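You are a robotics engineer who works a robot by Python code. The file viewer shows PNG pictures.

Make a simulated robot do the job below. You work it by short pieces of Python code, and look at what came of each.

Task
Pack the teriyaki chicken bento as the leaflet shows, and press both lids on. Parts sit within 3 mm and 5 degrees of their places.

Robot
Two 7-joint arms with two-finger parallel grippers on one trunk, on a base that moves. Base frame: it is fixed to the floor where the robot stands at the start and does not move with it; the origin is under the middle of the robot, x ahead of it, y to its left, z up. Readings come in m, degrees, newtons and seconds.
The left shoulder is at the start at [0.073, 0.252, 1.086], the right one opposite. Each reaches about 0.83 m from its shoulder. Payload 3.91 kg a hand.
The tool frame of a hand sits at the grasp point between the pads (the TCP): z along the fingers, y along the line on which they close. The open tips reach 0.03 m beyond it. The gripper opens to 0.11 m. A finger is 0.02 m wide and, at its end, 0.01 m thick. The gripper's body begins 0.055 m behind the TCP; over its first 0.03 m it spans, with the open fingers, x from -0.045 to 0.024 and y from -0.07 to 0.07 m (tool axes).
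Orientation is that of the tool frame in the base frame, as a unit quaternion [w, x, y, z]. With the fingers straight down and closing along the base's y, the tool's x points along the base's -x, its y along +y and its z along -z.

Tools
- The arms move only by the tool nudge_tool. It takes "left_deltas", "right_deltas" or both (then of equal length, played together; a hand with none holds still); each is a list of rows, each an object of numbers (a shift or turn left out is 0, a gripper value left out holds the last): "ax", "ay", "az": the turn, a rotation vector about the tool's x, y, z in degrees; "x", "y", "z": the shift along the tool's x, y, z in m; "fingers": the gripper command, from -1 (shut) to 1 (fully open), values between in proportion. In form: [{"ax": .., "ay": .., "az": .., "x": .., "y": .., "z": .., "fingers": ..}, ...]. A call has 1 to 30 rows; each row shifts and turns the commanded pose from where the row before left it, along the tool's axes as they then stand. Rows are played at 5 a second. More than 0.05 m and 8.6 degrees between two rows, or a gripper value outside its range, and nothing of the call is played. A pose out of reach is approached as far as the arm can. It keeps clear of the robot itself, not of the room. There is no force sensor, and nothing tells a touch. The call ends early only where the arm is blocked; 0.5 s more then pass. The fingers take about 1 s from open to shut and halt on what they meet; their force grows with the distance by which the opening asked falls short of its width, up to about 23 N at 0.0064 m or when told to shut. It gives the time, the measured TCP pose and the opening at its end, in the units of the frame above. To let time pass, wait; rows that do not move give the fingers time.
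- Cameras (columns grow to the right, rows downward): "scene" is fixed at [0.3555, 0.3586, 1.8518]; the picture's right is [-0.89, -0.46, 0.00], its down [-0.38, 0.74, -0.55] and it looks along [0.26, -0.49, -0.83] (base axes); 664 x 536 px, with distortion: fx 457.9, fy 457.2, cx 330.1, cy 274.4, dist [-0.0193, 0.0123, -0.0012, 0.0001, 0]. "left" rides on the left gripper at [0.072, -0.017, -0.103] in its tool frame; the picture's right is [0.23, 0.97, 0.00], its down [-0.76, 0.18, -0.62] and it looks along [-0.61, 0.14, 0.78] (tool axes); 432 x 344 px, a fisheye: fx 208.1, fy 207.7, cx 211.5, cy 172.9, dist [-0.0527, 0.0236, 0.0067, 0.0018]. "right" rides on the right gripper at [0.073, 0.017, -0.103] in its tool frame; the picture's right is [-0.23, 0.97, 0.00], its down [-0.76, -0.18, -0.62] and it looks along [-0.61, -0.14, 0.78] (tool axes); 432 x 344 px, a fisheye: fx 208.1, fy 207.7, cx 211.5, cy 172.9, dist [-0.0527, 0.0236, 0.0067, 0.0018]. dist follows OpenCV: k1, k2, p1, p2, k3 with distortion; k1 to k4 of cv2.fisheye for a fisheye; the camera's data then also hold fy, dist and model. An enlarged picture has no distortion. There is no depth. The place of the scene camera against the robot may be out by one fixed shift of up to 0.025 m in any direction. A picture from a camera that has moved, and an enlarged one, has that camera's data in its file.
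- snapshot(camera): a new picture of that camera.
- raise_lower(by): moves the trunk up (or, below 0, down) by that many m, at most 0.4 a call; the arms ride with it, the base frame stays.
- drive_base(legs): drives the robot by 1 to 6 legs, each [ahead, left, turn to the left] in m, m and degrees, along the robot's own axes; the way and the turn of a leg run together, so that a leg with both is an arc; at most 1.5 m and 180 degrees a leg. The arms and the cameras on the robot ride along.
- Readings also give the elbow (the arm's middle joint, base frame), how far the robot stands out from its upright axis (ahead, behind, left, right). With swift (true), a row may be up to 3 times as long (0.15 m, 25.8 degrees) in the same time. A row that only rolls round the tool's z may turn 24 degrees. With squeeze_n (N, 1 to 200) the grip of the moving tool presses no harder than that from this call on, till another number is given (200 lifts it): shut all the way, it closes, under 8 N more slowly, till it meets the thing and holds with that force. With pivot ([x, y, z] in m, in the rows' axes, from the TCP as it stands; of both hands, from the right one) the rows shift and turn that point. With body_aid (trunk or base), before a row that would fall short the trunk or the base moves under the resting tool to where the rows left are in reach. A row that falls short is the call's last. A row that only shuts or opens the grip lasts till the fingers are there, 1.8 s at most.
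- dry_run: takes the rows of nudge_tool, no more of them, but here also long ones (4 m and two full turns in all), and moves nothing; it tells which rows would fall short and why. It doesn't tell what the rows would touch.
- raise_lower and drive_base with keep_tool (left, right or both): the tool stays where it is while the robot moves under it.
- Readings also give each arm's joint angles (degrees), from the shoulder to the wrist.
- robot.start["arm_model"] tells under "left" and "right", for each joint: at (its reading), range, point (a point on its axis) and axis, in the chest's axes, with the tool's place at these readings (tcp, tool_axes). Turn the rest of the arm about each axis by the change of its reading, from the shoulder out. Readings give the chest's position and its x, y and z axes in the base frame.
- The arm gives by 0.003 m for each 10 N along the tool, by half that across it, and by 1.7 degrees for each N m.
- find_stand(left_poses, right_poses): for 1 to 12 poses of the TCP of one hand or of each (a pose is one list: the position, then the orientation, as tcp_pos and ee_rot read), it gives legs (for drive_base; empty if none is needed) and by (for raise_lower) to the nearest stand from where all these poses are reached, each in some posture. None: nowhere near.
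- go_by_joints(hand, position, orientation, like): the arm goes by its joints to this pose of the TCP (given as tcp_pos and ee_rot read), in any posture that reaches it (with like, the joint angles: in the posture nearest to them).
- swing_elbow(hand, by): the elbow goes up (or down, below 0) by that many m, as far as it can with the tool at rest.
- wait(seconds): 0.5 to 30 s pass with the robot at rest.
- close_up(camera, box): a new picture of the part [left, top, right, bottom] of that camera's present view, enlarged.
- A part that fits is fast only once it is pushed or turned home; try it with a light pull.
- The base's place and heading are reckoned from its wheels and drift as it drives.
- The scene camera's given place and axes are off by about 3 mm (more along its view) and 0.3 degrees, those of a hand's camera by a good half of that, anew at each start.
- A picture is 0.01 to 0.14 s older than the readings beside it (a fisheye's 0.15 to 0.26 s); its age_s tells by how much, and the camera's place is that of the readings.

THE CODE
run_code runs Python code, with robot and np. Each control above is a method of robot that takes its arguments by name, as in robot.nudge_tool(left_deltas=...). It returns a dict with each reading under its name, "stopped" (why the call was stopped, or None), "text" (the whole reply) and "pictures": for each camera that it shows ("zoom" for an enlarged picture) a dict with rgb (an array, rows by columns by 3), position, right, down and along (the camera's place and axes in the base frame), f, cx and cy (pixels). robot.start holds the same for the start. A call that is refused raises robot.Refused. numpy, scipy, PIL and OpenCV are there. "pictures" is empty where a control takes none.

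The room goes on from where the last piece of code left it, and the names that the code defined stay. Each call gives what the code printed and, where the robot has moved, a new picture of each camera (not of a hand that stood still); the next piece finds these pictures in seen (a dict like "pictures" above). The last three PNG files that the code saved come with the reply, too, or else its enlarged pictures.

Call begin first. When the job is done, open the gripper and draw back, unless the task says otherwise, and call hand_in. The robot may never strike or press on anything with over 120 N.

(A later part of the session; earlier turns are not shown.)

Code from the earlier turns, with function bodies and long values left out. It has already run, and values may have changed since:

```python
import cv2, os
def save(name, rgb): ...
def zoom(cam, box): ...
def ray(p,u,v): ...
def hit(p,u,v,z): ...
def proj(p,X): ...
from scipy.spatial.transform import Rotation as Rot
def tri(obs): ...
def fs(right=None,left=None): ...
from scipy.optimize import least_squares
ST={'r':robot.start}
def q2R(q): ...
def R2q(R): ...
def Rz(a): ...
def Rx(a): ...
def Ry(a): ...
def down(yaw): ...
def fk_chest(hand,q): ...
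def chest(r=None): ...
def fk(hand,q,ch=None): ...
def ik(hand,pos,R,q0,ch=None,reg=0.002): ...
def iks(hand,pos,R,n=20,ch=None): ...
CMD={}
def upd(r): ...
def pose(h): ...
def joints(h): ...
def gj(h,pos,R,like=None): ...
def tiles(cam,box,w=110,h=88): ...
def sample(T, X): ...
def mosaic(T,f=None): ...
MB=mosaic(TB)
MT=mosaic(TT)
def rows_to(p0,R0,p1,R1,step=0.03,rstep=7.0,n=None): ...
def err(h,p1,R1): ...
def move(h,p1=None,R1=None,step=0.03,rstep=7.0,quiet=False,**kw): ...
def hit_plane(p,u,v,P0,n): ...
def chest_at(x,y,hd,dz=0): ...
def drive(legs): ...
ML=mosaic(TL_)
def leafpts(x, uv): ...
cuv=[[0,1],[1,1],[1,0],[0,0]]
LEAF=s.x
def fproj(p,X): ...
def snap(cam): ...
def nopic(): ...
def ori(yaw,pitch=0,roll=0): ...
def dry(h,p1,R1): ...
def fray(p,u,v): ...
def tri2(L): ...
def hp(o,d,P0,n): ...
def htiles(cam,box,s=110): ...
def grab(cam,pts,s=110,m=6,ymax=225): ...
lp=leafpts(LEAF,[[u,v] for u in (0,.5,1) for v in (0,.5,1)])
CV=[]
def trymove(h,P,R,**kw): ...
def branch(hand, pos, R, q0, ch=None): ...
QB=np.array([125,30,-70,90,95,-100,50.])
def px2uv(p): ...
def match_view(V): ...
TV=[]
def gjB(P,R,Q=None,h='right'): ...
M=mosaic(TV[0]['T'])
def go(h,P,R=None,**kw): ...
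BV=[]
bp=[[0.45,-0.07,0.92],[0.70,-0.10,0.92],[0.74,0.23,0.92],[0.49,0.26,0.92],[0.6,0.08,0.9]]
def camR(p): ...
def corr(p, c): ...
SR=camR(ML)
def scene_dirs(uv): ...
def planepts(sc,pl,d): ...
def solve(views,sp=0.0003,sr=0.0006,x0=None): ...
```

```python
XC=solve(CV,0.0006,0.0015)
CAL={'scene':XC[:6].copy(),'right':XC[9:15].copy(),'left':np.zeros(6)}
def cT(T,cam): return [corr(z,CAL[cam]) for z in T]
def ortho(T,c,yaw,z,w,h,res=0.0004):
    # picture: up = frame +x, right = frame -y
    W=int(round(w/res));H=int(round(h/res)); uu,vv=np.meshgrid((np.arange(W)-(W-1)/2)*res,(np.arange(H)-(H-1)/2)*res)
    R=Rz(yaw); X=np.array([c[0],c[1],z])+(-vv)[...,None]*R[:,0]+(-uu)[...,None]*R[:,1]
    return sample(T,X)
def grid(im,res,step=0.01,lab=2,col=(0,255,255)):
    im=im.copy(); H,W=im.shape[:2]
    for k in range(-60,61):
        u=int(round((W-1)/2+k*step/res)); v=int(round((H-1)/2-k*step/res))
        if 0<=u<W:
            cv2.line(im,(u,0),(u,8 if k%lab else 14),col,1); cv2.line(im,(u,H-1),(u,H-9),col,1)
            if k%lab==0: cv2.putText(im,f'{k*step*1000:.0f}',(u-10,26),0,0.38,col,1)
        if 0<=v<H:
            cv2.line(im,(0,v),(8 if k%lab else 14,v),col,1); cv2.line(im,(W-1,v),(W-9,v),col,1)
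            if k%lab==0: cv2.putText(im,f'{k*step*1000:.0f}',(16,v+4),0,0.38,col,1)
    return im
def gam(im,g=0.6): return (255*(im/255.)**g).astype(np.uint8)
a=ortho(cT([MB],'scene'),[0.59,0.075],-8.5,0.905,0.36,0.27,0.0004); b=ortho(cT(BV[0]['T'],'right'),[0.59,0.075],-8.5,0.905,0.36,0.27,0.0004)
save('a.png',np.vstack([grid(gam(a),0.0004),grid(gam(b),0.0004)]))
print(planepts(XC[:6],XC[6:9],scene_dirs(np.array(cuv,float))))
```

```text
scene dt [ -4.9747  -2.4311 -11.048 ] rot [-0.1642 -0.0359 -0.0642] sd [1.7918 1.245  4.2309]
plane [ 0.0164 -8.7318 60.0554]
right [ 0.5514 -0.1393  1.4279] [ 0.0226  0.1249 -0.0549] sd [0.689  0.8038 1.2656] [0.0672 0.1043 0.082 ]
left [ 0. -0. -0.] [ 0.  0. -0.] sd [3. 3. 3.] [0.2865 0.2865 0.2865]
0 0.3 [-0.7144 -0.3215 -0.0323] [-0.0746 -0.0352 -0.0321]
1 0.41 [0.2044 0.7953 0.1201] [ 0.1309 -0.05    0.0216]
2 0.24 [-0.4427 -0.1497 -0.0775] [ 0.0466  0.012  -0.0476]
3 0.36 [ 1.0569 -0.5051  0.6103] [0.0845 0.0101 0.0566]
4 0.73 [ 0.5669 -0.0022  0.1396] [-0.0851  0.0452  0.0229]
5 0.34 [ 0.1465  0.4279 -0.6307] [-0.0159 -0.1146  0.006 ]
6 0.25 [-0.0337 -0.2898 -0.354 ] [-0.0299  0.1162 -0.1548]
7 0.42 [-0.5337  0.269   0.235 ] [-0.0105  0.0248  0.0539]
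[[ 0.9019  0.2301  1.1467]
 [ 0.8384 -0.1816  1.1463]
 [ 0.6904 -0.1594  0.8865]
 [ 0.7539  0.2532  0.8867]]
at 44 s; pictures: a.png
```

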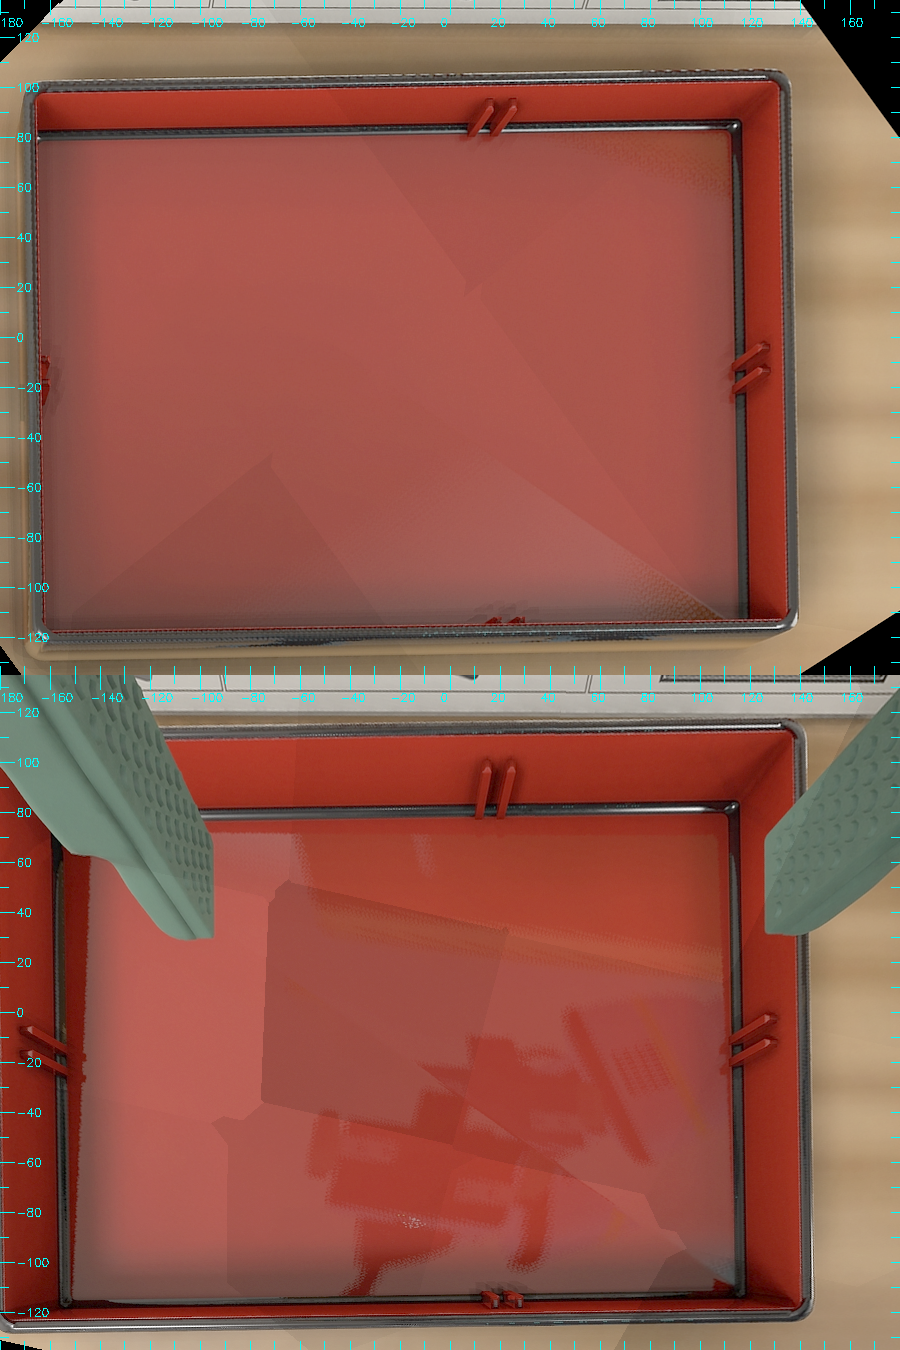

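```python
for P,R in [([0.58,0.08,1.04],ori(82,0)),([0.60,0.12,1.05],ori(35,0))]:
    go('right',P,R); BV.append(grab('right',bp,s=90))
def redness(im):
    f=im.astype(float); return (f[...,0]-f[...,1])/(f.sum(-1)+25)
# box frame: u to the right (-y), v away from the robot (+x)
def boxX(B,u,v,z):
    R=Rz(B['yaw']); u=np.asarray(u,float); v=np.asarray(v,float); z=np.asarray(z,float)
    return np.array([B['x'],B['y'],0])+v[...,None]*R[:,0]-u[...,None]*R[:,1]+z[...,None]*np.array([0,0,1.])
def boxUV(B,X):
    d=(np.asarray(X)-[B['x'],B['y'],0])@Rz(B['yaw']); return np.stack([-d[...,1],d[...,0],d[...,2]],-1)
def rim_obs(T,B,rng_=0.004,n=40):
    out=[]; s=np.arange(-rng_,rng_,0.0001)
    for side,(nu,nv) in enumerate([(1,0),(-1,0),(0,1),(0,-1)]):
        L=(B['b'] if nu else B['a'])-0.008; ts=np.linspace(-L,L,n)
        acc=[]
        for dt in (-0.001,-0.0005,0,0.0005,0.001):
            if nu: U=nu*(B['a']+s)[None,:]+0*ts[:,None]; V=ts[:,None]+dt+0*s
            else: V=nv*(B['b']+s)[None,:]+0*ts[:,None]; U=ts[:,None]+dt+0*s
            X=boxX(B,U,V,np.full(U.shape,B['z'])); acc.append(sample(T,X).astype(float))
            if dt==0: X0=X
        im=np.mean(acc,0); red=cv2.GaussianBlur(redness(im),(0,0),sigmaX=1.5,sigmaY=0.01)
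        for i in range(n):
            if (np.array(acc)[:,i].sum(-1)==0).any(): continue
            g=-np.gradient(red[i]); j=int(g.argmax())
            if j<10 or j>len(s)-11: continue
            if red[i,j-8:j].max()<0.25 or red[i,j+4:j+10].mean()>0.12: continue
            px=im[i,j+5:j+10].mean(0)
            if px[1]>px[0]*1.25+3: continue
            w=g[j-3:j+4].clip(0); jj=(w*np.arange(j-3,j+4)).sum()/w.sum()
            P=X0[i,0]+(X0[i,-1]-X0[i,0])*jj/(len(s)-1); out.append((side,P))
    return out
def rim_res(B,o,obs):
    sd=np.array([s for s,_ in obs]); D=np.array([P for _,P in obs])-o
    X=o+D*((B['z']-o[2])/D[:,2])[:,None]; q=boxUV(B,X)
    return np.choose(sd,[q[:,0]-B['a'],-q[:,0]-B['a'],q[:,1]-B['b'],-q[:,1]-B['b']])
def fitbox(Ts,B,keys=('x','y','yaw','a','b','z'),rngs=(0.008,0.003,0.002),verbose=True):
    B=dict(B)
    for rg in rngs:
        O=[(T[0]['position'],rim_obs(T,B,rg)) for T in Ts]
        def f(x):
            b=dict(B); b.update(zip(keys,x)); return np.concatenate([rim_res(b,o,ob) for o,ob in O if ob])*1000
        s=least_squares(f,[B[k] for k in keys],loss='soft_l1',f_scale=0.2,x_scale='jac'); B.update(zip(keys,[float(v) for v in s.x]))
    if verbose:
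        for o,ob in O:
            r=rim_res(B,o,ob)*1000; sd=np.array([s for s,_ in ob])
            print([(int((sd==k).sum()),round(float(np.median(r[sd==k])),2),round(float(r[sd==k].std()),2)) for k in range(4) if (sd==k).any()])
    return B
B0=dict(x=0.578,y=0.094,yaw=-7.5,a=0.146,b=0.105,z=0.925)
Ts=[cT([MB],'scene')]+[cT(V['T'],'right') for V in BV]
BOX=fitbox(Ts,B0); print(BOX)
for T in Ts: print({k:round(v,4) for k,v in fitbox([T],BOX,('x','y','yaw','z'),(0.003,0.002)).items()})
nopic()
```

```text
right at [0.58   0.0798 1.0404] err mm [ 0.  -0.2  0.4] deg [ 0.    0.   -0.03] q [135.5  26.  -85.3  97.7 105.3 -99.1  21.1]
right at [0.6005 0.1199 1.0507] err mm [ 0.5 -0.1  0.7] deg [-0.14  0.07 -0.34] q [138.3  19.2 -89.2  85.2 106.4 -98.   62.3]
[(39, 0.04, 0.02), (38, 0.01, 0.05), (37, 0.0, 0.05), (38, 0.0, 0.03)]
[(23, 0.05, 0.06), (18, 0.04, 0.06)]
[(20, 0.02, 0.08), (18, -0.55, 0.14)]
[(19, -0.55, 0.14), (17, 0.22, 0.1)]
{'x': 0.5780617295926828, 'y': 0.09890947901441255, 'yaw': -7.582545755196647, 'a': 0.1449022424565199, 'b': 0.10525950463366125, 'z': 0.9317333153957559}
[(39, 0.01, 0.02), (39, 0.01, 0.04), (35, -0.01, 0.04), (38, -0.03, 0.05)]
{'x': 0.578, 'y': 0.0989, 'yaw': -7.5671, 'a': 0.1449, 'b': 0.1053, 'z': 0.9318}
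[(24, 0.01, 0.03), (3, 0.09, 0.04), (19, -0.03, 0.07), (23, -0.01, 0.03)]
{'x': 0.5797, 'y': 0.0972, 'yaw': -7.6229, 'a': 0.1449, 'b': 0.1053, 'z': 0.9294}
Traceback (most recent call last):
  File "code27", line 52, in <module>
    for T in Ts: print({k:round(v,4) for k,v in fitbox([T],BOX,('x','y','yaw','z'),(0.003,0.002)).items()})
                                                ~~~~~~^^^^^^^^^^^^^^^^^^^^^^^^^^^^^^^^^^^^^^^^^^^
  File "code27", line 43, in fitbox
    s=least_squares(f,[B[k] for k in keys],loss='soft_l1',f_scale=0.2,x_scale='jac'); B.update(zip(keys,[float(v) for v in s.x]))
  File "code27", line 42, in f
    b=dict(B); b.update(zip(keys,x)); return np.concatenate([rim_res(b,o,ob) for o,ob in O if ob])*1000
                                             ~~~~~~~~~~~~~~^^^^^^^^^^^^^^^^^^^^^^^^^^^^^^^^^^^^^^^
ValueError: need at least one array to concatenate
at 50 s; pictures: scene, right, 219_zoom.png, 220_zoom.png, 221_zoom.png
```

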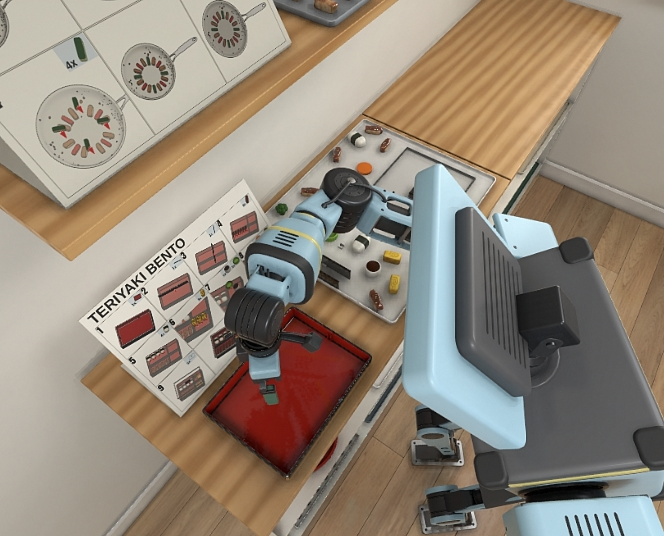

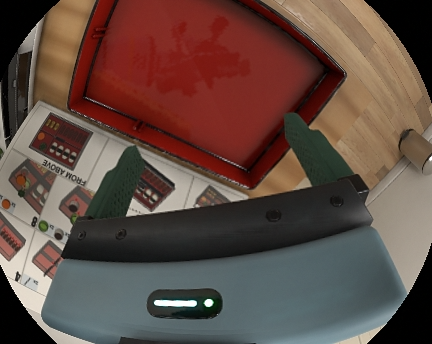

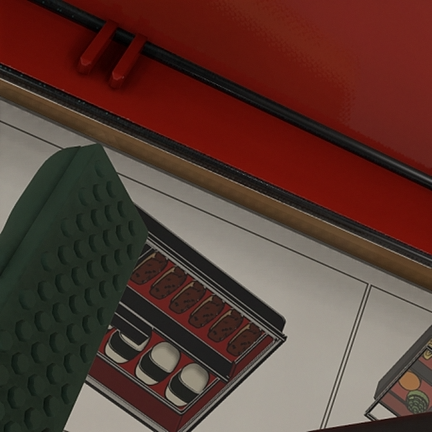

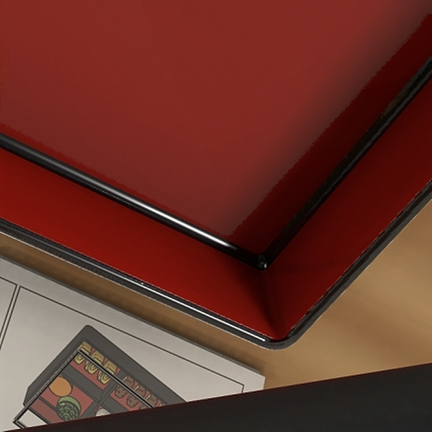

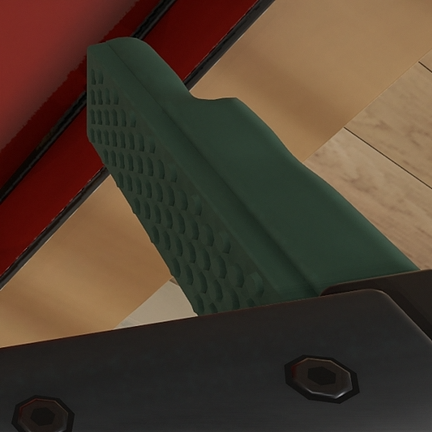

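```python
def rimdirs(T,b,rg=0.002):
    ob=rim_obs(T,b,rg); o=T[0]['position']; R=camR(T[0])
    return np.array([s for s,_ in ob]), np.array([(P-o)@R for _,P in ob])
RO=[]
for T in Ts:
    b=dict(BOX); b.update(a=0.146,b=0.106,z=0.925,x=0.580,y=0.097)
    b=fitbox([T],b,('x','y','yaw','z'),(0.008,0.005,0.003)); print({k:round(v,4) for k,v in b.items()})
    RO.append(rimdirs(T,b,0.003))
```

```text
[(39, -0.01, 0.03), (39, -0.03, 0.04), (37, 0.03, 0.04), (38, 0.02, 0.05)]
{'x': 0.5797, 'y': 0.097, 'yaw': -7.5686, 'a': 0.146, 'b': 0.106, 'z': 0.9251}
[(24, 0.01, 0.22), (3, -0.0, 0.04), (19, -0.0, 0.07), (22, 0.01, 0.03)]
{'x': 0.5803, 'y': 0.0972, 'yaw': -7.6219, 'a': 0.146, 'b': 0.106, 'z': 0.9278}
[(20, -0.03, 0.09), (19, -0.05, 0.13), (12, 0.02, 0.03)]
{'x': 0.5808, 'y': 0.0977, 'yaw': -7.5762, 'a': 0.146, 'b': 0.106, 'z': 0.9245}
[(23, 0.01, 0.1), (6, 0.04, 0.11), (16, -0.02, 0.06), (7, -0.06, 0.04)]
{'x': 0.5814, 'y': 0.0964, 'yaw': -7.453, 'a': 0.146, 'b': 0.106, 'z': 0.9257}
at 50 s; pictures: none, as the robot has not moved
```

```python
def solve2(views,bviews,bscene,sp=0.0006,sr=0.0015,x0=None):
    N=len(views); M=len(bviews)
    def bres(q,B,sd,D):
        o=q['position']; return rim_res(B,o,list(zip(sd,o+D@camR(q).T)))
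    def f(x,split=False):
        sc=x[:6];pl=x[6:9];he={'right':x[9:15],'left':x[15:21]};res=[]
        B=dict(zip(('x','y','yaw','a','b','z'),x[21:27])); pv=x[27:].reshape(-1,6)
        for i,V in enumerate(views):
            X=planepts(sc,pl,scene_dirs(V['uv'])); q=corr(corr(V['T'][0],he[V['cam']]),pv[i])
            D=(X-q['position'])@camR(q); res.append((D[:,:2]/D[:,2:]-V['xy']).ravel()/0.0006)
        for i,V in enumerate(bviews):
            q=corr(corr(V['T'][0],he[V['cam']]),pv[N+i]); res.append(bres(q,B,*V['rim'])/0.0002)
        res.append(bres(corr(MB,sc),B,*bscene)/0.00015)
        if split: return res
        pri=[x[:3]/0.03,x[3:6]/0.01,x[9:12]/0.002,x[12:15]/0.003,x[15:18]/0.002,x[18:21]/0.003,(pv/np.array([sp]*3+[sr]*3)).ravel()]
        return np.concatenate(res+pri)
    x=np.r_[XC[:21],0.58,0.097,-7.57,0.146,0.106,0.9255,np.zeros(6*(N+M))]
    s=least_squares(f,x,loss='soft_l1',x_scale='jac')
    cov=np.linalg.inv(s.jac.T@s.jac); sd=np.sqrt(np.diag(cov)); x=s.x
    print('scene dt',SR@x[:3]*1000,'rot',np.degrees(x[3:6]),'sd',sd[:3]*1000)
    print('plane',x[6:9]); print('right',x[9:12]*1000,np.degrees(x[12:15]),'sd',sd[9:12]*1000,np.degrees(sd[12:15]))
    print('left',x[15:18]*1000,np.degrees(x[18:21]),'sd',sd[15:18]*1000,np.degrees(sd[18:21]))
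    print('box',x[21:27].round(5),sd[21:27]*1000)
    print([round(float(r.std()),2) for r in f(x,True)]); pv=x[27:].reshape(-1,6); print(pv[:,:3].std(0)*1000,np.degrees(pv[:,3:].std(0)))
    return x
for V,ro in zip(BV,RO[1:]): V['rim']=ro
X2=solve2(CV,BV,RO[0])
CAL={'scene':X2[:6].copy(),'right':X2[9:15].copy(),'left':np.zeros(6)}
BOX=dict(zip(('x','y','yaw','a','b','z'),[float(v) for v in X2[21:27]]))
LC=planepts(X2[:6],X2[6:9],scene_dirs(np.array(cuv,float))); print(LC)
```

```text
scene dt [ -3.1615  -2.5102 -12.9238] rot [-0.1862  0.0224 -0.016 ] sd [1.1365 0.8615 3.2024]
plane [ 0.0161 -8.7992 60.0262]
right [ 1.1674 -0.5644  2.1042] [ 0.0346  0.0711 -0.0044] sd [0.4822 0.6663 0.9114] [0.0445 0.0813 0.0677]
left [0. 0. 0.] [0. 0. 0.] sd [2. 2. 2.] [0.1719 0.1719 0.1719]
box [ 0.5801  0.0975 -7.6384  0.1456  0.1057  0.9255] [ 0.4719  0.5299 96.6415  0.5076  0.3714  1.1215]
[0.3, 0.41, 0.25, 0.36, 0.72, 0.34, 0.25, 0.42, 0.7, 0.47, 0.48, 0.26]
[0.4985 0.555  0.6878] [0.0664 0.0598 0.0692]
[[ 0.902   0.2297  1.146 ]
 [ 0.8382 -0.1811  1.1455]
 [ 0.6904 -0.1588  0.8863]
 [ 0.7543  0.253   0.8866]]
at 50 s; pictures: none, as the robot has not moved
```

```python
r=robot.snapshot(camera='right'); print(r.keys())
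mt=[]
for i in range(3):
    r=upd(robot.wait(seconds=0.5)); p=snap('right'); pr,Rr=pose('right'); print(pr,p['position'],Rr.T@(p['position']-pr)); 
for h in ('left','right'):
    p=robot.start['pictures'][h]; Rr=q2R(robot.start[h+'_ee_rot']); print(h,Rr.T@(p['position']-robot.start[h+'_tcp_pos'])); print(Rr.T@camR(p))
nopic()
```

```text
dict_keys(['stopped', 'text', 'taken', 'pictures'])
[0.6005 0.1196 1.0507] [0.5327 0.0916 1.1526] [ 0.0715  0.0155 -0.102 ]
[0.6005 0.1195 1.0507] [0.5327 0.0916 1.1526] [ 0.0715  0.0155 -0.102 ]
[0.6005 0.1196 1.0507] [0.5327 0.0916 1.1527] [ 0.0715  0.0155 -0.1021]
left [ 0.0718 -0.0182 -0.1029]
[[ 0.2268 -0.7619 -0.6067]
 [ 0.9739  0.177   0.1419]
 [-0.0007 -0.6231  0.7822]]
right [ 0.071   0.0157 -0.1041]
[[-0.2287 -0.7623 -0.6055]
 [ 0.9735 -0.1784 -0.143 ]
 [ 0.001  -0.6221  0.7829]]
at 51 s; pictures: scene
```

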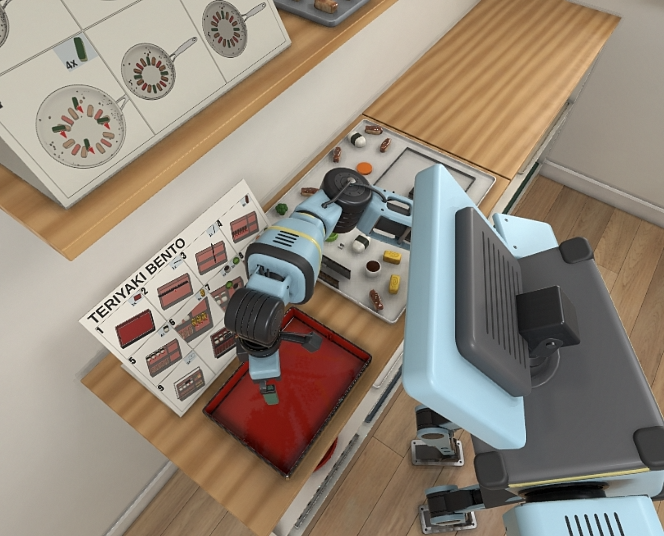

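```python
cm=[([0.58,-0.05,1.10],ori(0,50)),([0.62,-0.02,1.07],ori(-8,25)),([0.64,-0.15,1.08],ori(40,20)),([0.66,0.0,1.09],ori(-8,0)),([0.62,0,1.06],ori(-8,20,20)),([0.64,0.10,1.06],ori(-45,5)),([0.64,0.06,1.04],ori(-8,10,-15)),([0.66,0.12,1.04],ori(-70,10)),([0.57,0.08,1.06],ori(-8,0)),([0.58,0.08,1.04],ori(82,0)),([0.60,0.12,1.05],ori(35,0))]
pv=X2[27:].reshape(-1,6); L=[]
for V,c,(P,R) in zip(CV+BV,pv,cm):
    q=corr(corr(V['T'][0],CAL['right']),c); q0=V['T'][0]
    L.append((R.T@(q['position']-P),R.T@camR(q),R.T@(q0['position']-P),R.T@camR(q0)))
Rm=Rot.from_matrix([l[1] for l in L]).mean().as_matrix()
for l in L: print((l[0]*1000).round(1),np.degrees(Rot.from_matrix(l[1]@Rm.T).as_rotvec()).round(2),'|',(l[2]*1000).round(1),np.degrees(Rot.from_matrix(l[3]@Rm.T).as_rotvec()).round(2))
print(Rm, np.mean([l[0] for l in L],0), np.mean([l[2] for l in L],0))
```

```text
[  71.5   17.  -101. ] [-0.04  0.05 -0.23] | [  72.    16.6 -103.3] [-0.09  0.07 -0.16]
[ 71.8  17.3 -99.8] [-0.08 -0.1  -0.02] | [  73.7   16.3 -101.3] [-0.03 -0.27 -0.02]
[  72.3   17.5 -100.3] [ 0.11  0.05 -0.3 ] | [  73.4   17.1 -102.5] [ 0.16 -0.01 -0.21]
[  71.8   18.7 -100. ] [ 0.25  0.02 -0.09] | [  73.4   16.9 -102.8] [ 0.38 -0.09 -0.08]
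[  71.8   17.5 -100.2] [ 0.15 -0.06 -0.05] | [  73.3   16.3 -102.4] [0.23 0.03 0.  ]
[  71.5   19.  -100.2] [-0.06  0.1   0.2 ] | [  72.7   17.9 -101.3] [-0.09  0.07  0.17]
[  70.4   18.  -100.4] [0.08 0.07 0.06] | [  71.3   17.  -102.1] [0.12 0.07 0.31]
[  71.1   18.2 -100.6] [ 0.01 -0.04  0.02] | [  72.4   17.8 -102.5] [ 0.1  -0.04  0.05]
[  71.    18.4 -100.6] [-0.01 -0.08  0.14] | [  72.1   17.7 -104.6] [ 0.07 -0.13  0.23]
[  72.    17.3 -101.2] [-0.26 -0.07  0.11] | [  72.7   16.3 -102.1] [-0.19 -0.04  0.17]
[  70.8   17.2 -100.7] [-0.15  0.05  0.16] | [  71.4   15.5 -102.7] [-0.03  0.04  0.1 ]
[[-0.227  -0.7617 -0.6068]
 [ 0.9739 -0.1768 -0.1423]
 [ 0.0011 -0.6233  0.782 ]] [ 0.0715  0.0178 -0.1004] [ 0.0726  0.0169 -0.1025]
at 51 s; pictures: none, as the robot has not moved
```

```python
MOUNT={'right':(np.mean([l[0] for l in L],0),Rm)}
def inT(T,h,P=None,R=None):
    # the same tiles with the camera placed by the mount on the tool pose (P,R); default: tool frame
    t,Rc=MOUNT[h]; P=np.zeros(3) if P is None else np.asarray(P); R=np.eye(3) if R is None else R
    out=[]
    for z in T:
        q=dict(z); q['position']=P+R@t; A=R@Rc; q['right'],q['down'],q['along']=A[:,0],A[:,1],A[:,2]; out.append(q)
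    return out
def planeview(T,o,eu,ev,w,h,res):
    W=int(round(w/res));H=int(round(h/res)); uu,vv=np.meshgrid((np.arange(W)-(W-1)/2)*res,(np.arange(H)-(H-1)/2)*res)
    return sample(T,np.asarray(o,float)+uu[...,None]*np.asarray(eu,float)-vv[...,None]*np.asarray(ev,float))
TF=inT(htiles('right',[70,135,150,225],90)+htiles('right',[275,105,360,195],90),'right')
res=0.0002
ims=[planeview(TF,[0,-0.055,0],[1,0,0],[0,0,-1],0.05,0.09,res),planeview(TF,[0,0.055,0],[1,0,0],[0,0,-1],0.05,0.09,res),
     planeview(TF,[0.01,-0.065,0],[0,1,0],[0,0,-1],0.05,0.09,res),planeview(TF,[0.01,0.065,0],[0,1,0],[0,0,-1],0.05,0.09,res)]
save('a.png',np.hstack([grid(gam(i),res,0.005,2,(255,0,0)) for i in ims]))
```

```text
at 51 s; pictures: a.png
```

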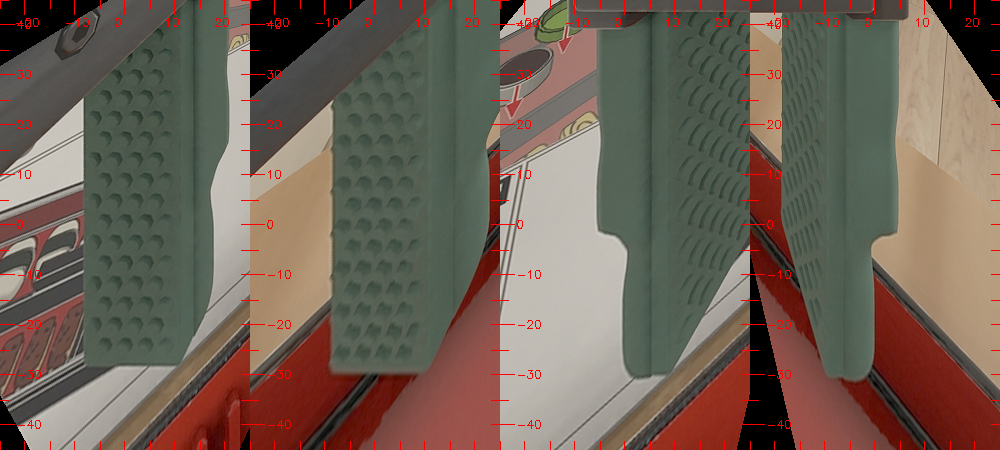

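```python
def grip(h,w,n=None,**kw):
    f=float(np.clip(w/0.055-1,-1,1)); r=upd(robot.nudge_tool(**{h+'_deltas':[{'fingers':f}]+[{}]*(n or 0)},**kw)); return r[h+'_opening']
FT={0.1099:TF}
for w in (0.08,0.055):
    o=grip('right',w,2); robot.wait(seconds=0.5); p=snap('right'); p=inT([p],'right')[0]; T=[]
    for sg in (-1,1):
        q=fproj(p,np.array([[x,sg*o/2,z] for x in (-0.01,0.01) for z in (-0.02,0.03)])); c=(q.min(0)+q.max(0))/2
        T+=htiles('right',[c[0]-40,c[1]-40,c[0]+40,c[1]+40],80)
    FT[o]=inT(T,'right'); print(o)
def padimg(o,sg,e): return cv2.cvtColor(planeview(FT[o],[0.001,sg*(o/2+e),0.008],[1,0,0],[0,0,-1],0.016,0.036,0.0001),cv2.COLOR_RGB2GRAY).astype(float)
def hpf(a): return cv2.GaussianBlur(a,(0,0),2.5)-cv2.GaussianBlur(a,(0,0),10)
ks=list(FT)
for sg in (-1,1):
    for o in ks[1:]:
        es=np.arange(-0.0015,0.0015,0.00005); sc=[np.corrcoef(hpf(padimg(ks[0],sg,e)).ravel(),hpf(padimg(o,sg,e)).ravel())[0,1] for e in es]
        print(sg,o,es[np.argmax(sc)]*1000,max(sc))
ims=[planeview(FT[o],[0,sg*o/2,0],[1,0,0],[0,0,-1],0.04,0.08,res) for sg in (-1,1) for o in ks]
save('a.png',np.hstack([grid(gam(i),res,0.005,2,(255,0,0)) for i in ims]))
```

```text
0.0801
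0.0548
-1 0.0801 0.5999999999999963 0.944541488867943
-1 0.0548 1.1999999999999953 0.8875708164140274
1 0.0801 -0.4000000000000019 0.7373119166340228
1 0.0548 0.2999999999999969 0.44296469274708516
at 55 s; pictures: scene, right, a.png
```

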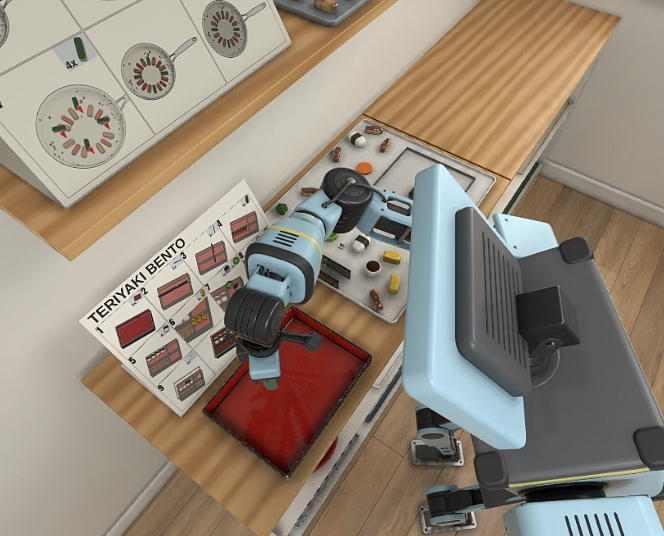

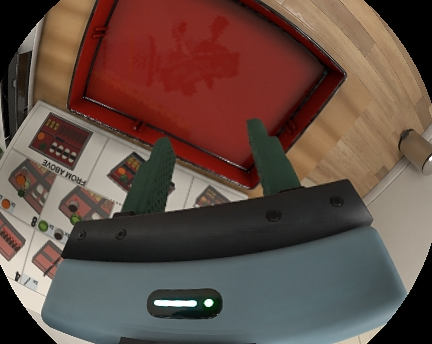

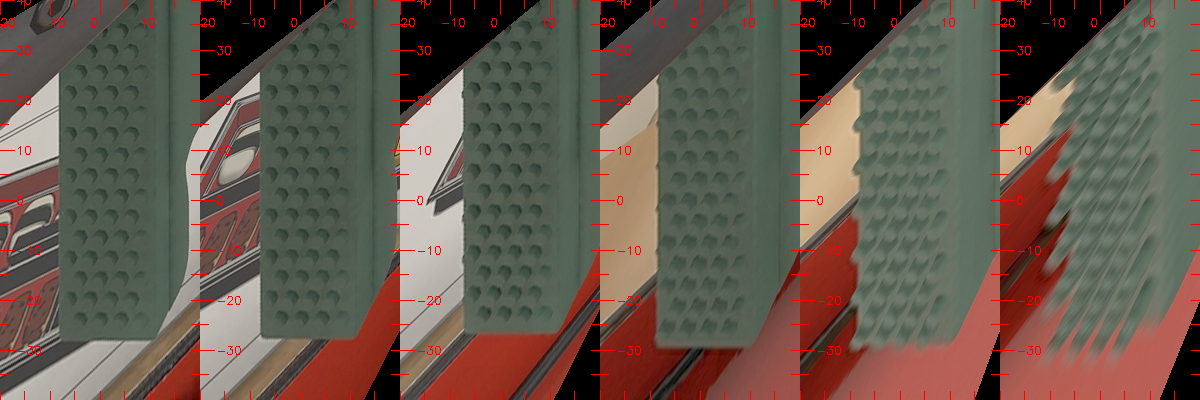

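```python
MOUNT['right']=(np.array([0.0710,0.0182,-0.1003]),Rm)
def lpt(uv): return planepts(X2[:6],X2[6:9],scene_dirs(np.asarray(uv,float).reshape(-1,2))).reshape(np.shape(uv)[:-1]+(3,))
grip('right',0.11)
fa=lpt([[0.67,0.02],[0.93,0.02],[0.67,0.27],[0.93,0.27]]); print(fa)
go('right',[0.62,-0.05,1.04],ori(-8,15))
go('right',[0.685,-0.075,1.0],ori(-8,28))
VA=grab('right',fa,s=75); print(len(VA['T'])); print(match_view(VA))
def refine_leaf(V):
    X=lpt(V['uv']); z=corr(V['T'][0],CAL[V['cam']])
    def f(c):
        q=corr(z,c); D=(X-q['position'])@camR(q); return np.r_[(D[:,:2]/D[:,2:]-V['xy']).ravel()/0.0006,c[:3]/0.003,c[3:]/0.005]
    s=least_squares(f,np.zeros(6),loss='soft_l1'); print('corr',s.x[:3]*1000,np.degrees(s.x[3:]),s.fun.std()); return [corr(corr(t,CAL[V['cam']]),s.x) for t in V['T']]
TA=refine_leaf(VA)
ex=LC[2]-LC[3]; ex/=np.linalg.norm(ex); ey=LC[0]-LC[3]; ey-=ex*(ex@ey); ey/=np.linalg.norm(ey)
FA=planeview(TA,lpt([[0.80,0.145]])[0],ex,ey,0.104,0.078,0.00008)
save('a.png',gam(FA,0.7))
```

```text
[[ 0.7144 -0.0234  0.8916]
 [ 0.6978 -0.1304  0.8915]
 [ 0.7514 -0.0291  0.9565]
 [ 0.7348 -0.136   0.9564]]
right at [ 0.6201 -0.0495  1.0396] err mm [ 0.1  0.5 -0.4] deg [ 0.15  0.01 -0.19] q [146.4  47.1 -95.8 119.5  97.6 -97.8 108.5]
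right at [ 0.6847 -0.0756  1.0003] err mm [-0.3 -0.6  0.3] deg [-0.2   0.05 -0.2 ] q [ 144.5   51.5 -103.4  121.3   78.4  -94.9  104.9]
4
(99, 25)
corr [ 1.0294 -0.5498  1.52  ] [ 0.0461  0.0905 -0.0638] 0.20461944077940059
at 59 s; pictures: scene, right, a.png
```

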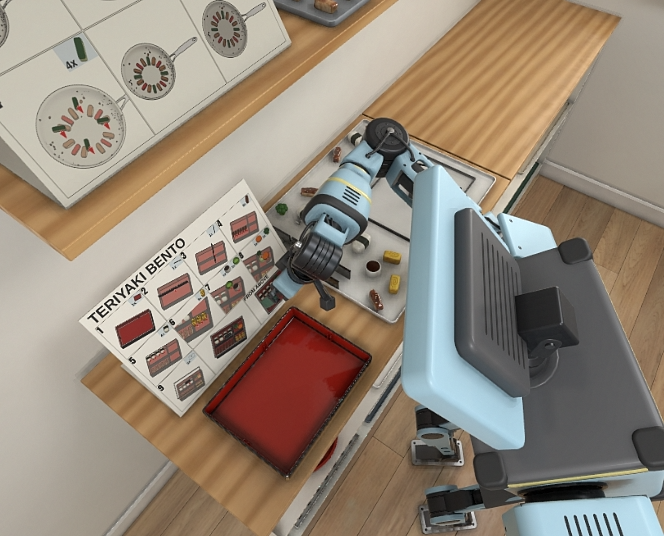

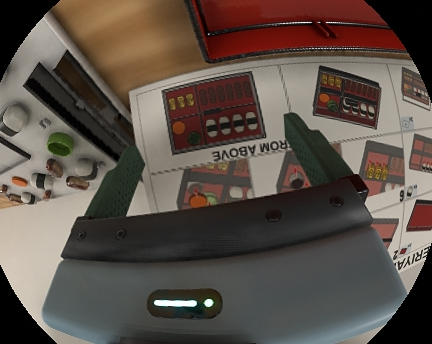

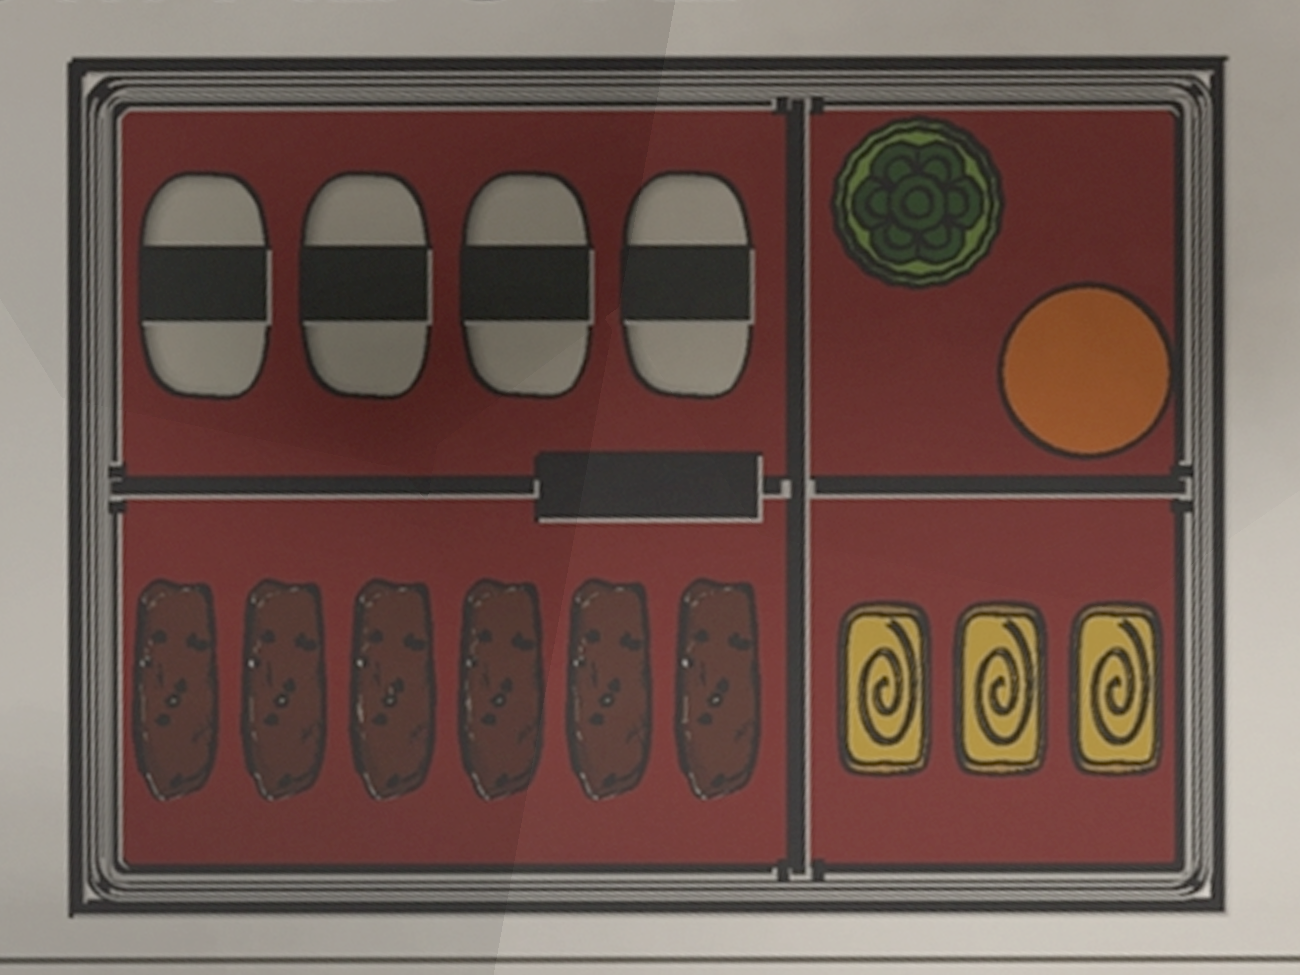

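```python
def view(h,pts,s=90,**kw):
    V=grab(h,pts,s,**kw); P,R=CMD[h]; V['P']=P.copy(); V['R']=R.copy()
    V['C']=inT(V['T'],h,P,R); return V
go('right',[0.62,-0.05,1.04],ori(-8,10))
go('right',[0.66,-0.33,1.04],ori(20,0))
go('right',[0.70,-0.36,1.02],ori(82,0))
dp=[[0.59,-0.18,0.9],[0.82,-0.21,0.92],[0.89,-0.28,0.9],[0.585,-0.24,0.9]]
VD1=view('right',dp,90)
M=mosaic(VD1['C'],900); print(M['rgb'].shape); save('a.png',gam(M['rgb']))
```

```text
right at [ 0.6185 -0.0496  1.0397] err mm [-1.5  0.4 -0.3] deg [ 0.02 -0.01 -0.17] q [146.7  47.6 -95.8 117.  102.  -97.  106.2]
right at [ 0.6587 -0.3296  1.0421] err mm [-1.3  0.4  2.1] deg [ 0.21  0.15 -0.19] q [ 146.    91.3  -88.3  115.8  102.3 -114.5   37.1]
right at [ 0.6997 -0.3603  1.0217] err mm [-0.3 -0.3  1.7] deg [0.01 0.16 0.13] q [ 139.    91.7  -86.2  107.3   96.5 -111.4  -35.6]
(468, 1039, 3)
at 65 s; pictures: scene, right, a.png
```

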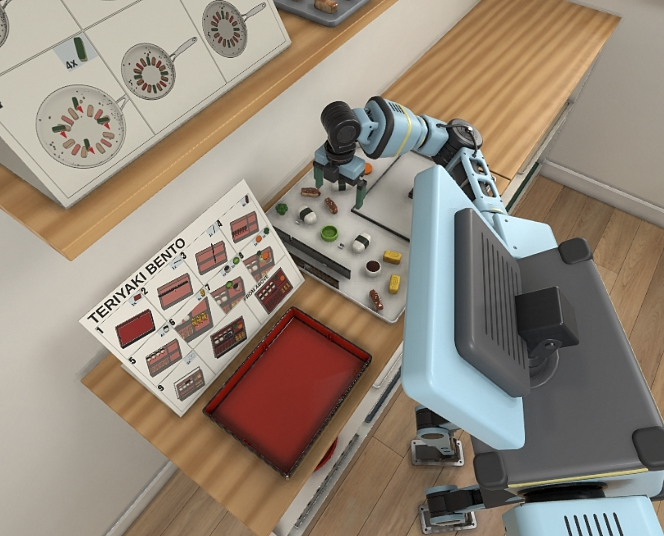

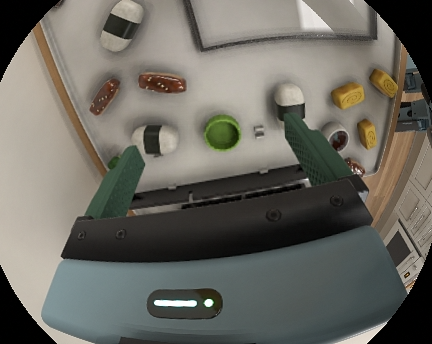

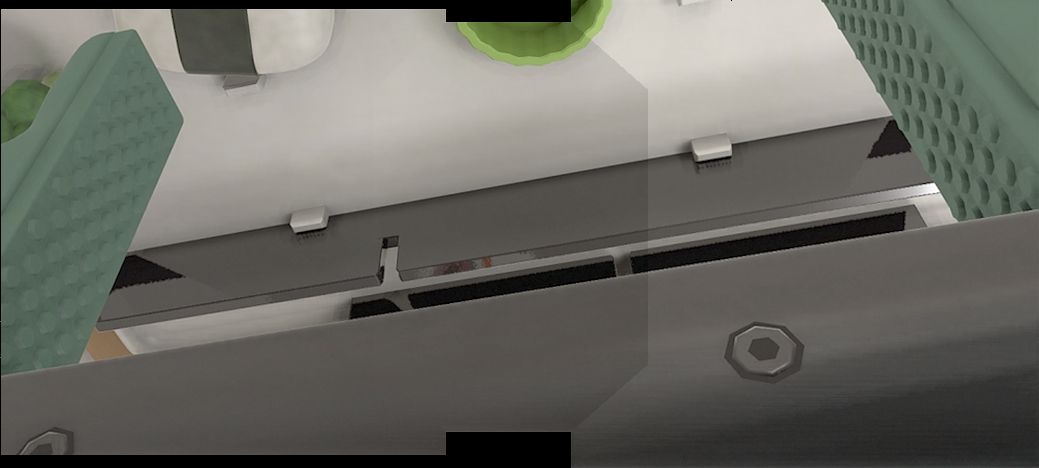

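```python
go('right',[0.74,-0.32,1.03],ori(130,0))
go('right',[0.775,-0.295,1.03],ori(171,0))
VD2=view('right',dp,80)
MTc=cT([MT],'scene'); TV0=cT(TV[0]['T'],'right')
res=0.0003
ims=[ortho(T,[0.735,-0.228],-98.7,0.921,0.34,0.10,res) for T in (MTc,TV0,VD1['C'],VD2['C'])]
save('a.png',np.vstack([grid(gam(i),res) for i in ims]))
```

```text
right at [ 0.7386 -0.3209  1.0308] err mm [-1.4 -0.9  0.8] deg [ 0.05  0.1  -0.16] q [ 135.1   81.9  -83.2   98.9   95.7 -110.6  -82.1]
right at [ 0.7755 -0.2949  1.03  ] err mm [0.5 0.1 0. ] deg [0.04 0.46 0.05] q [ 131.7   74.9  -82.2   90.4   93.5 -109.1 -125.2]
at 69 s; pictures: scene, right, a.png
```

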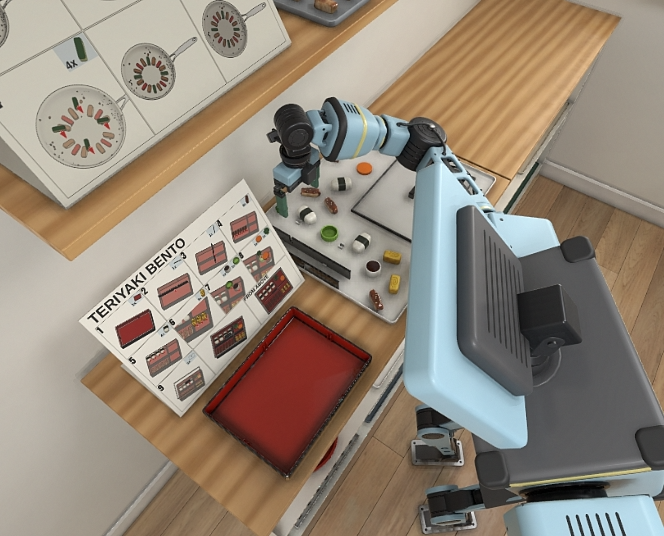

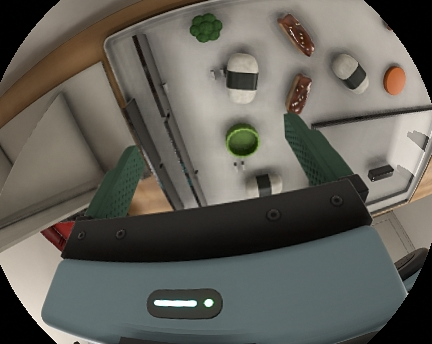

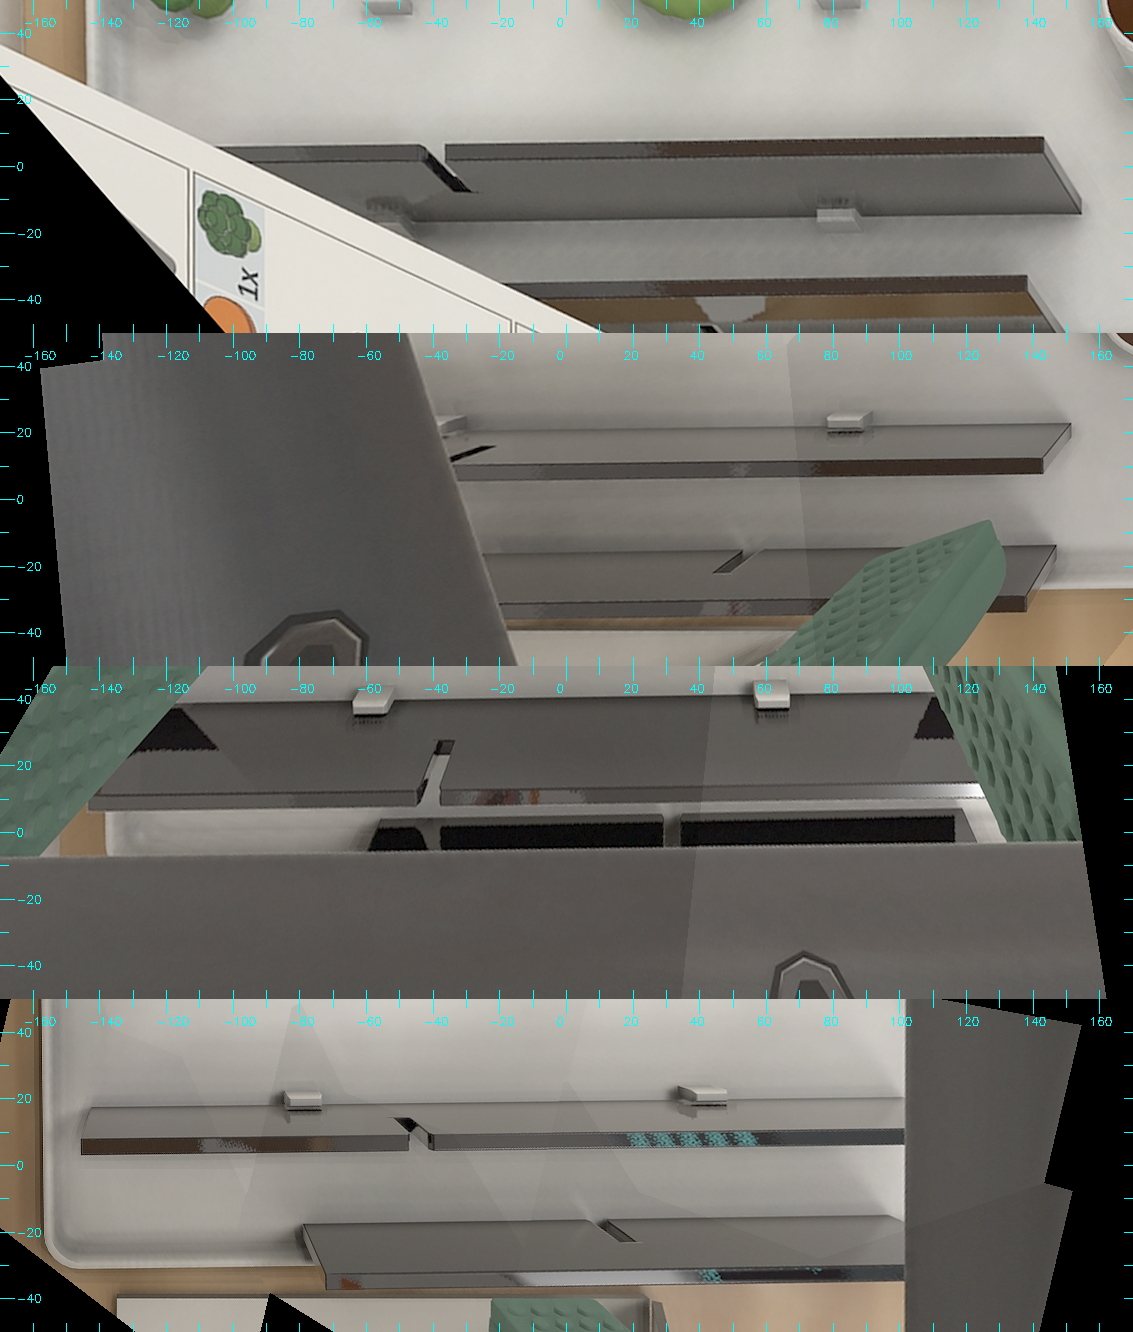

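```python
def opt(c,yaw,z,w,h,res,px):
    W=int(round(w/res));H=int(round(h/res)); R=Rz(yaw)
    return np.array([c[0],c[1],z])-(px[1]-(H-1)/2)*res*R[:,0]-(px[0]-(W-1)/2)*res*R[:,1]
def T3(obs,*a):
    L=[(T[0]['position'],opt(*a,px)-T[0]['position']) for T,px in obs]; X=tri2(L)
    return X,[round(float(np.linalg.norm(np.cross(X-o,d/np.linalg.norm(d)))*1000),2) for o,d in L]
A=([0.735,-0.228],-98.7,0.921,0.34,0.10,0.0003)
print('L near top',T3([(MTc,(1043,145)),(TV0,(1043,132.5))],*A))
print('L far top',T3([(VD1['C'],(89,136.5)),(VD2['C'],(81,147))],*A))
print('S near top',T3([(MTc,(1027,283)),(TV0,(1027,271))],*A))
for T,px,z in [(MTc,(1081,213),0.888),(TV0,(1071,90),0.888),(MTc,(1081,213),0.890),(TV0,(1071,90),0.890),(VD2['C'],(81,147),0.9173),(VD2['C'],(326,283),0.9173),(VD2['C'],(303,225),0.889)]:
    X=opt(*A,px); o=T[0]['position']; print(px,o+(X-o)*(z-o[2])/(X[2]-o[2]))
res=0.00015
Tb=[cT([MB],'scene')]+[[corr(corr(t,CAL['right']),c) for t in V['T']] for V,c in zip(BV,pv[8:])]
rowsI=[]
for (u,v) in [(0.143,0),(-0.143,0),(0.0405,0.103),(0.0405,-0.103)]:
    c=boxX(BOX,u,v,0.0); rowsI.append(np.hstack([grid(gam(ortho(T,c,BOX['yaw'],0.912,0.04,0.036,res),0.55),res,0.005) for T in Tb]))
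save('a.png',np.vstack(rowsI))
```

```text
L near top (array([ 0.5935, -0.215 ,  0.917 ]), [0.12, 0.12])
L far top (array([ 0.8788, -0.2548,  0.9172]), [0.42, 0.42])
S near top (array([ 0.6044, -0.1743,  0.9176]), [0.08, 0.08])
(1081, 213) [ 0.5928 -0.2104  0.888 ]
(1071, 90) [ 0.5917 -0.2186  0.888 ]
(1081, 213) [ 0.5922 -0.2092  0.89  ]
(1071, 90) [ 0.5911 -0.2191  0.89  ]
(81, 147) [ 0.8786 -0.2544  0.9173]
(326, 283) [ 0.8109 -0.2021  0.9173]
(303, 225) [ 0.8116 -0.2069  0.889 ]
at 69 s; pictures: a.png
```

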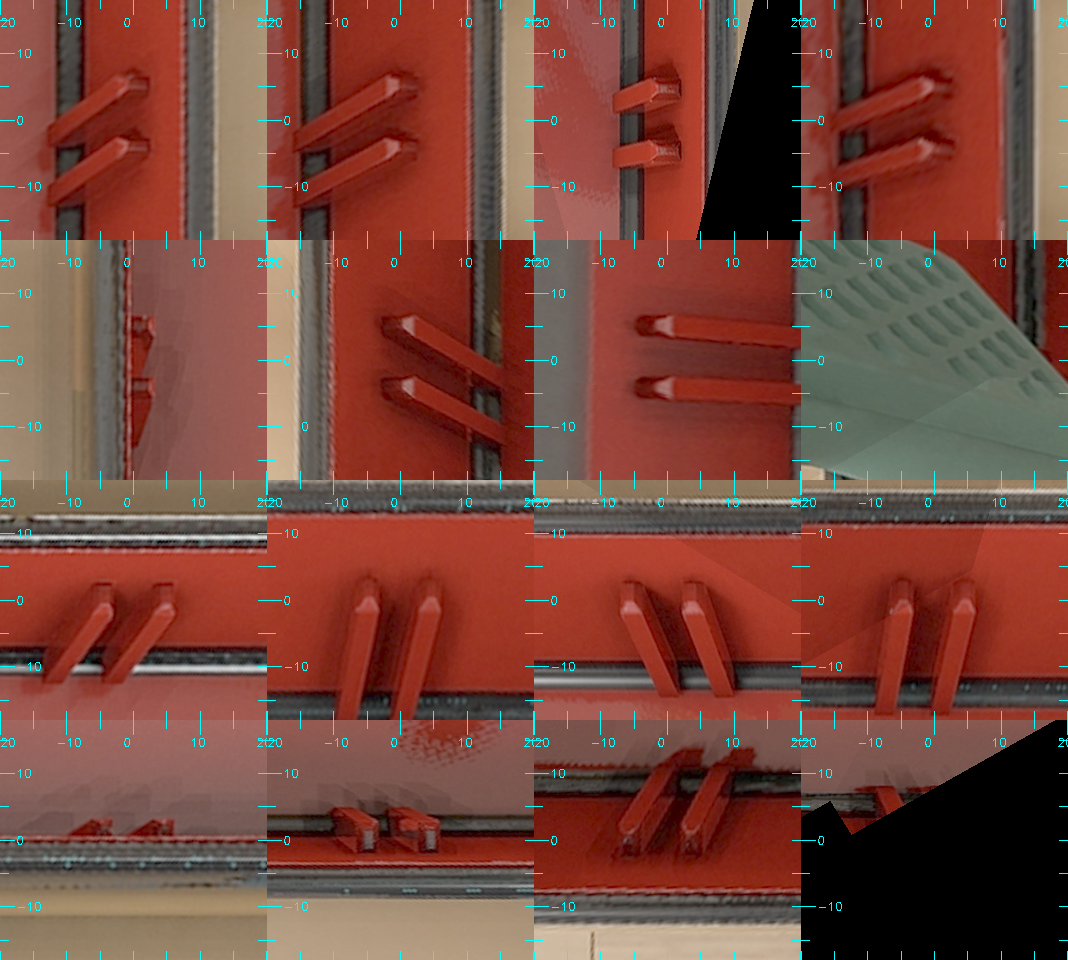

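```python
DL=dict(c=np.array([0.7361,-0.2348]),yaw=-7.905,top=0.9172)
d=np.array([np.cos(np.radians(DL['yaw'])),np.sin(np.radians(DL['yaw']))])
G=DL['c']-0.045*d
grip('right',0.026)
go('right',[G[0],G[1]-0.03,1.02],down(180+DL['yaw']))
go('right',[G[0],G[1],1.0])
go('right',[G[0],G[1],0.955],step=0.015)
V=view('right',[[G[0]+0.06,G[1]-0.03,0.917],[G[0]+0.06,G[1]+0.03,0.917],[G[0]-0.03,G[1],0.917]],80)
res=0.0002
im=ortho(V['C'],G+0.02*d,DL['yaw']-90,0.9172,0.14,0.06,res)
save('a.png',grid(gam(im),res,0.005))
```

```text
right at [ 0.6896 -0.2602  1.02  ] err mm [-1.9 -1.6  0. ] deg [-0.25 -0.33 -0.12] q [ 129.    80.1  -77.3  112.3   99.3 -108.7 -108.4]
right at [ 0.6904 -0.2291  1.0003] err mm [-1.1 -0.5  0.3] deg [-0.24 -0.21 -0.01] q [ 126.5   76.5  -78.3  113.    98.1 -105.6 -104.6]
right at [ 0.69   -0.2288  0.9555] err mm [-1.5 -0.2  0.5] deg [-0.24 -0.21 -0.01] q [ 121.    78.1  -80.2  115.    94.2  -99.3 -105.1]
at 73 s; pictures: scene, right, a.png
```

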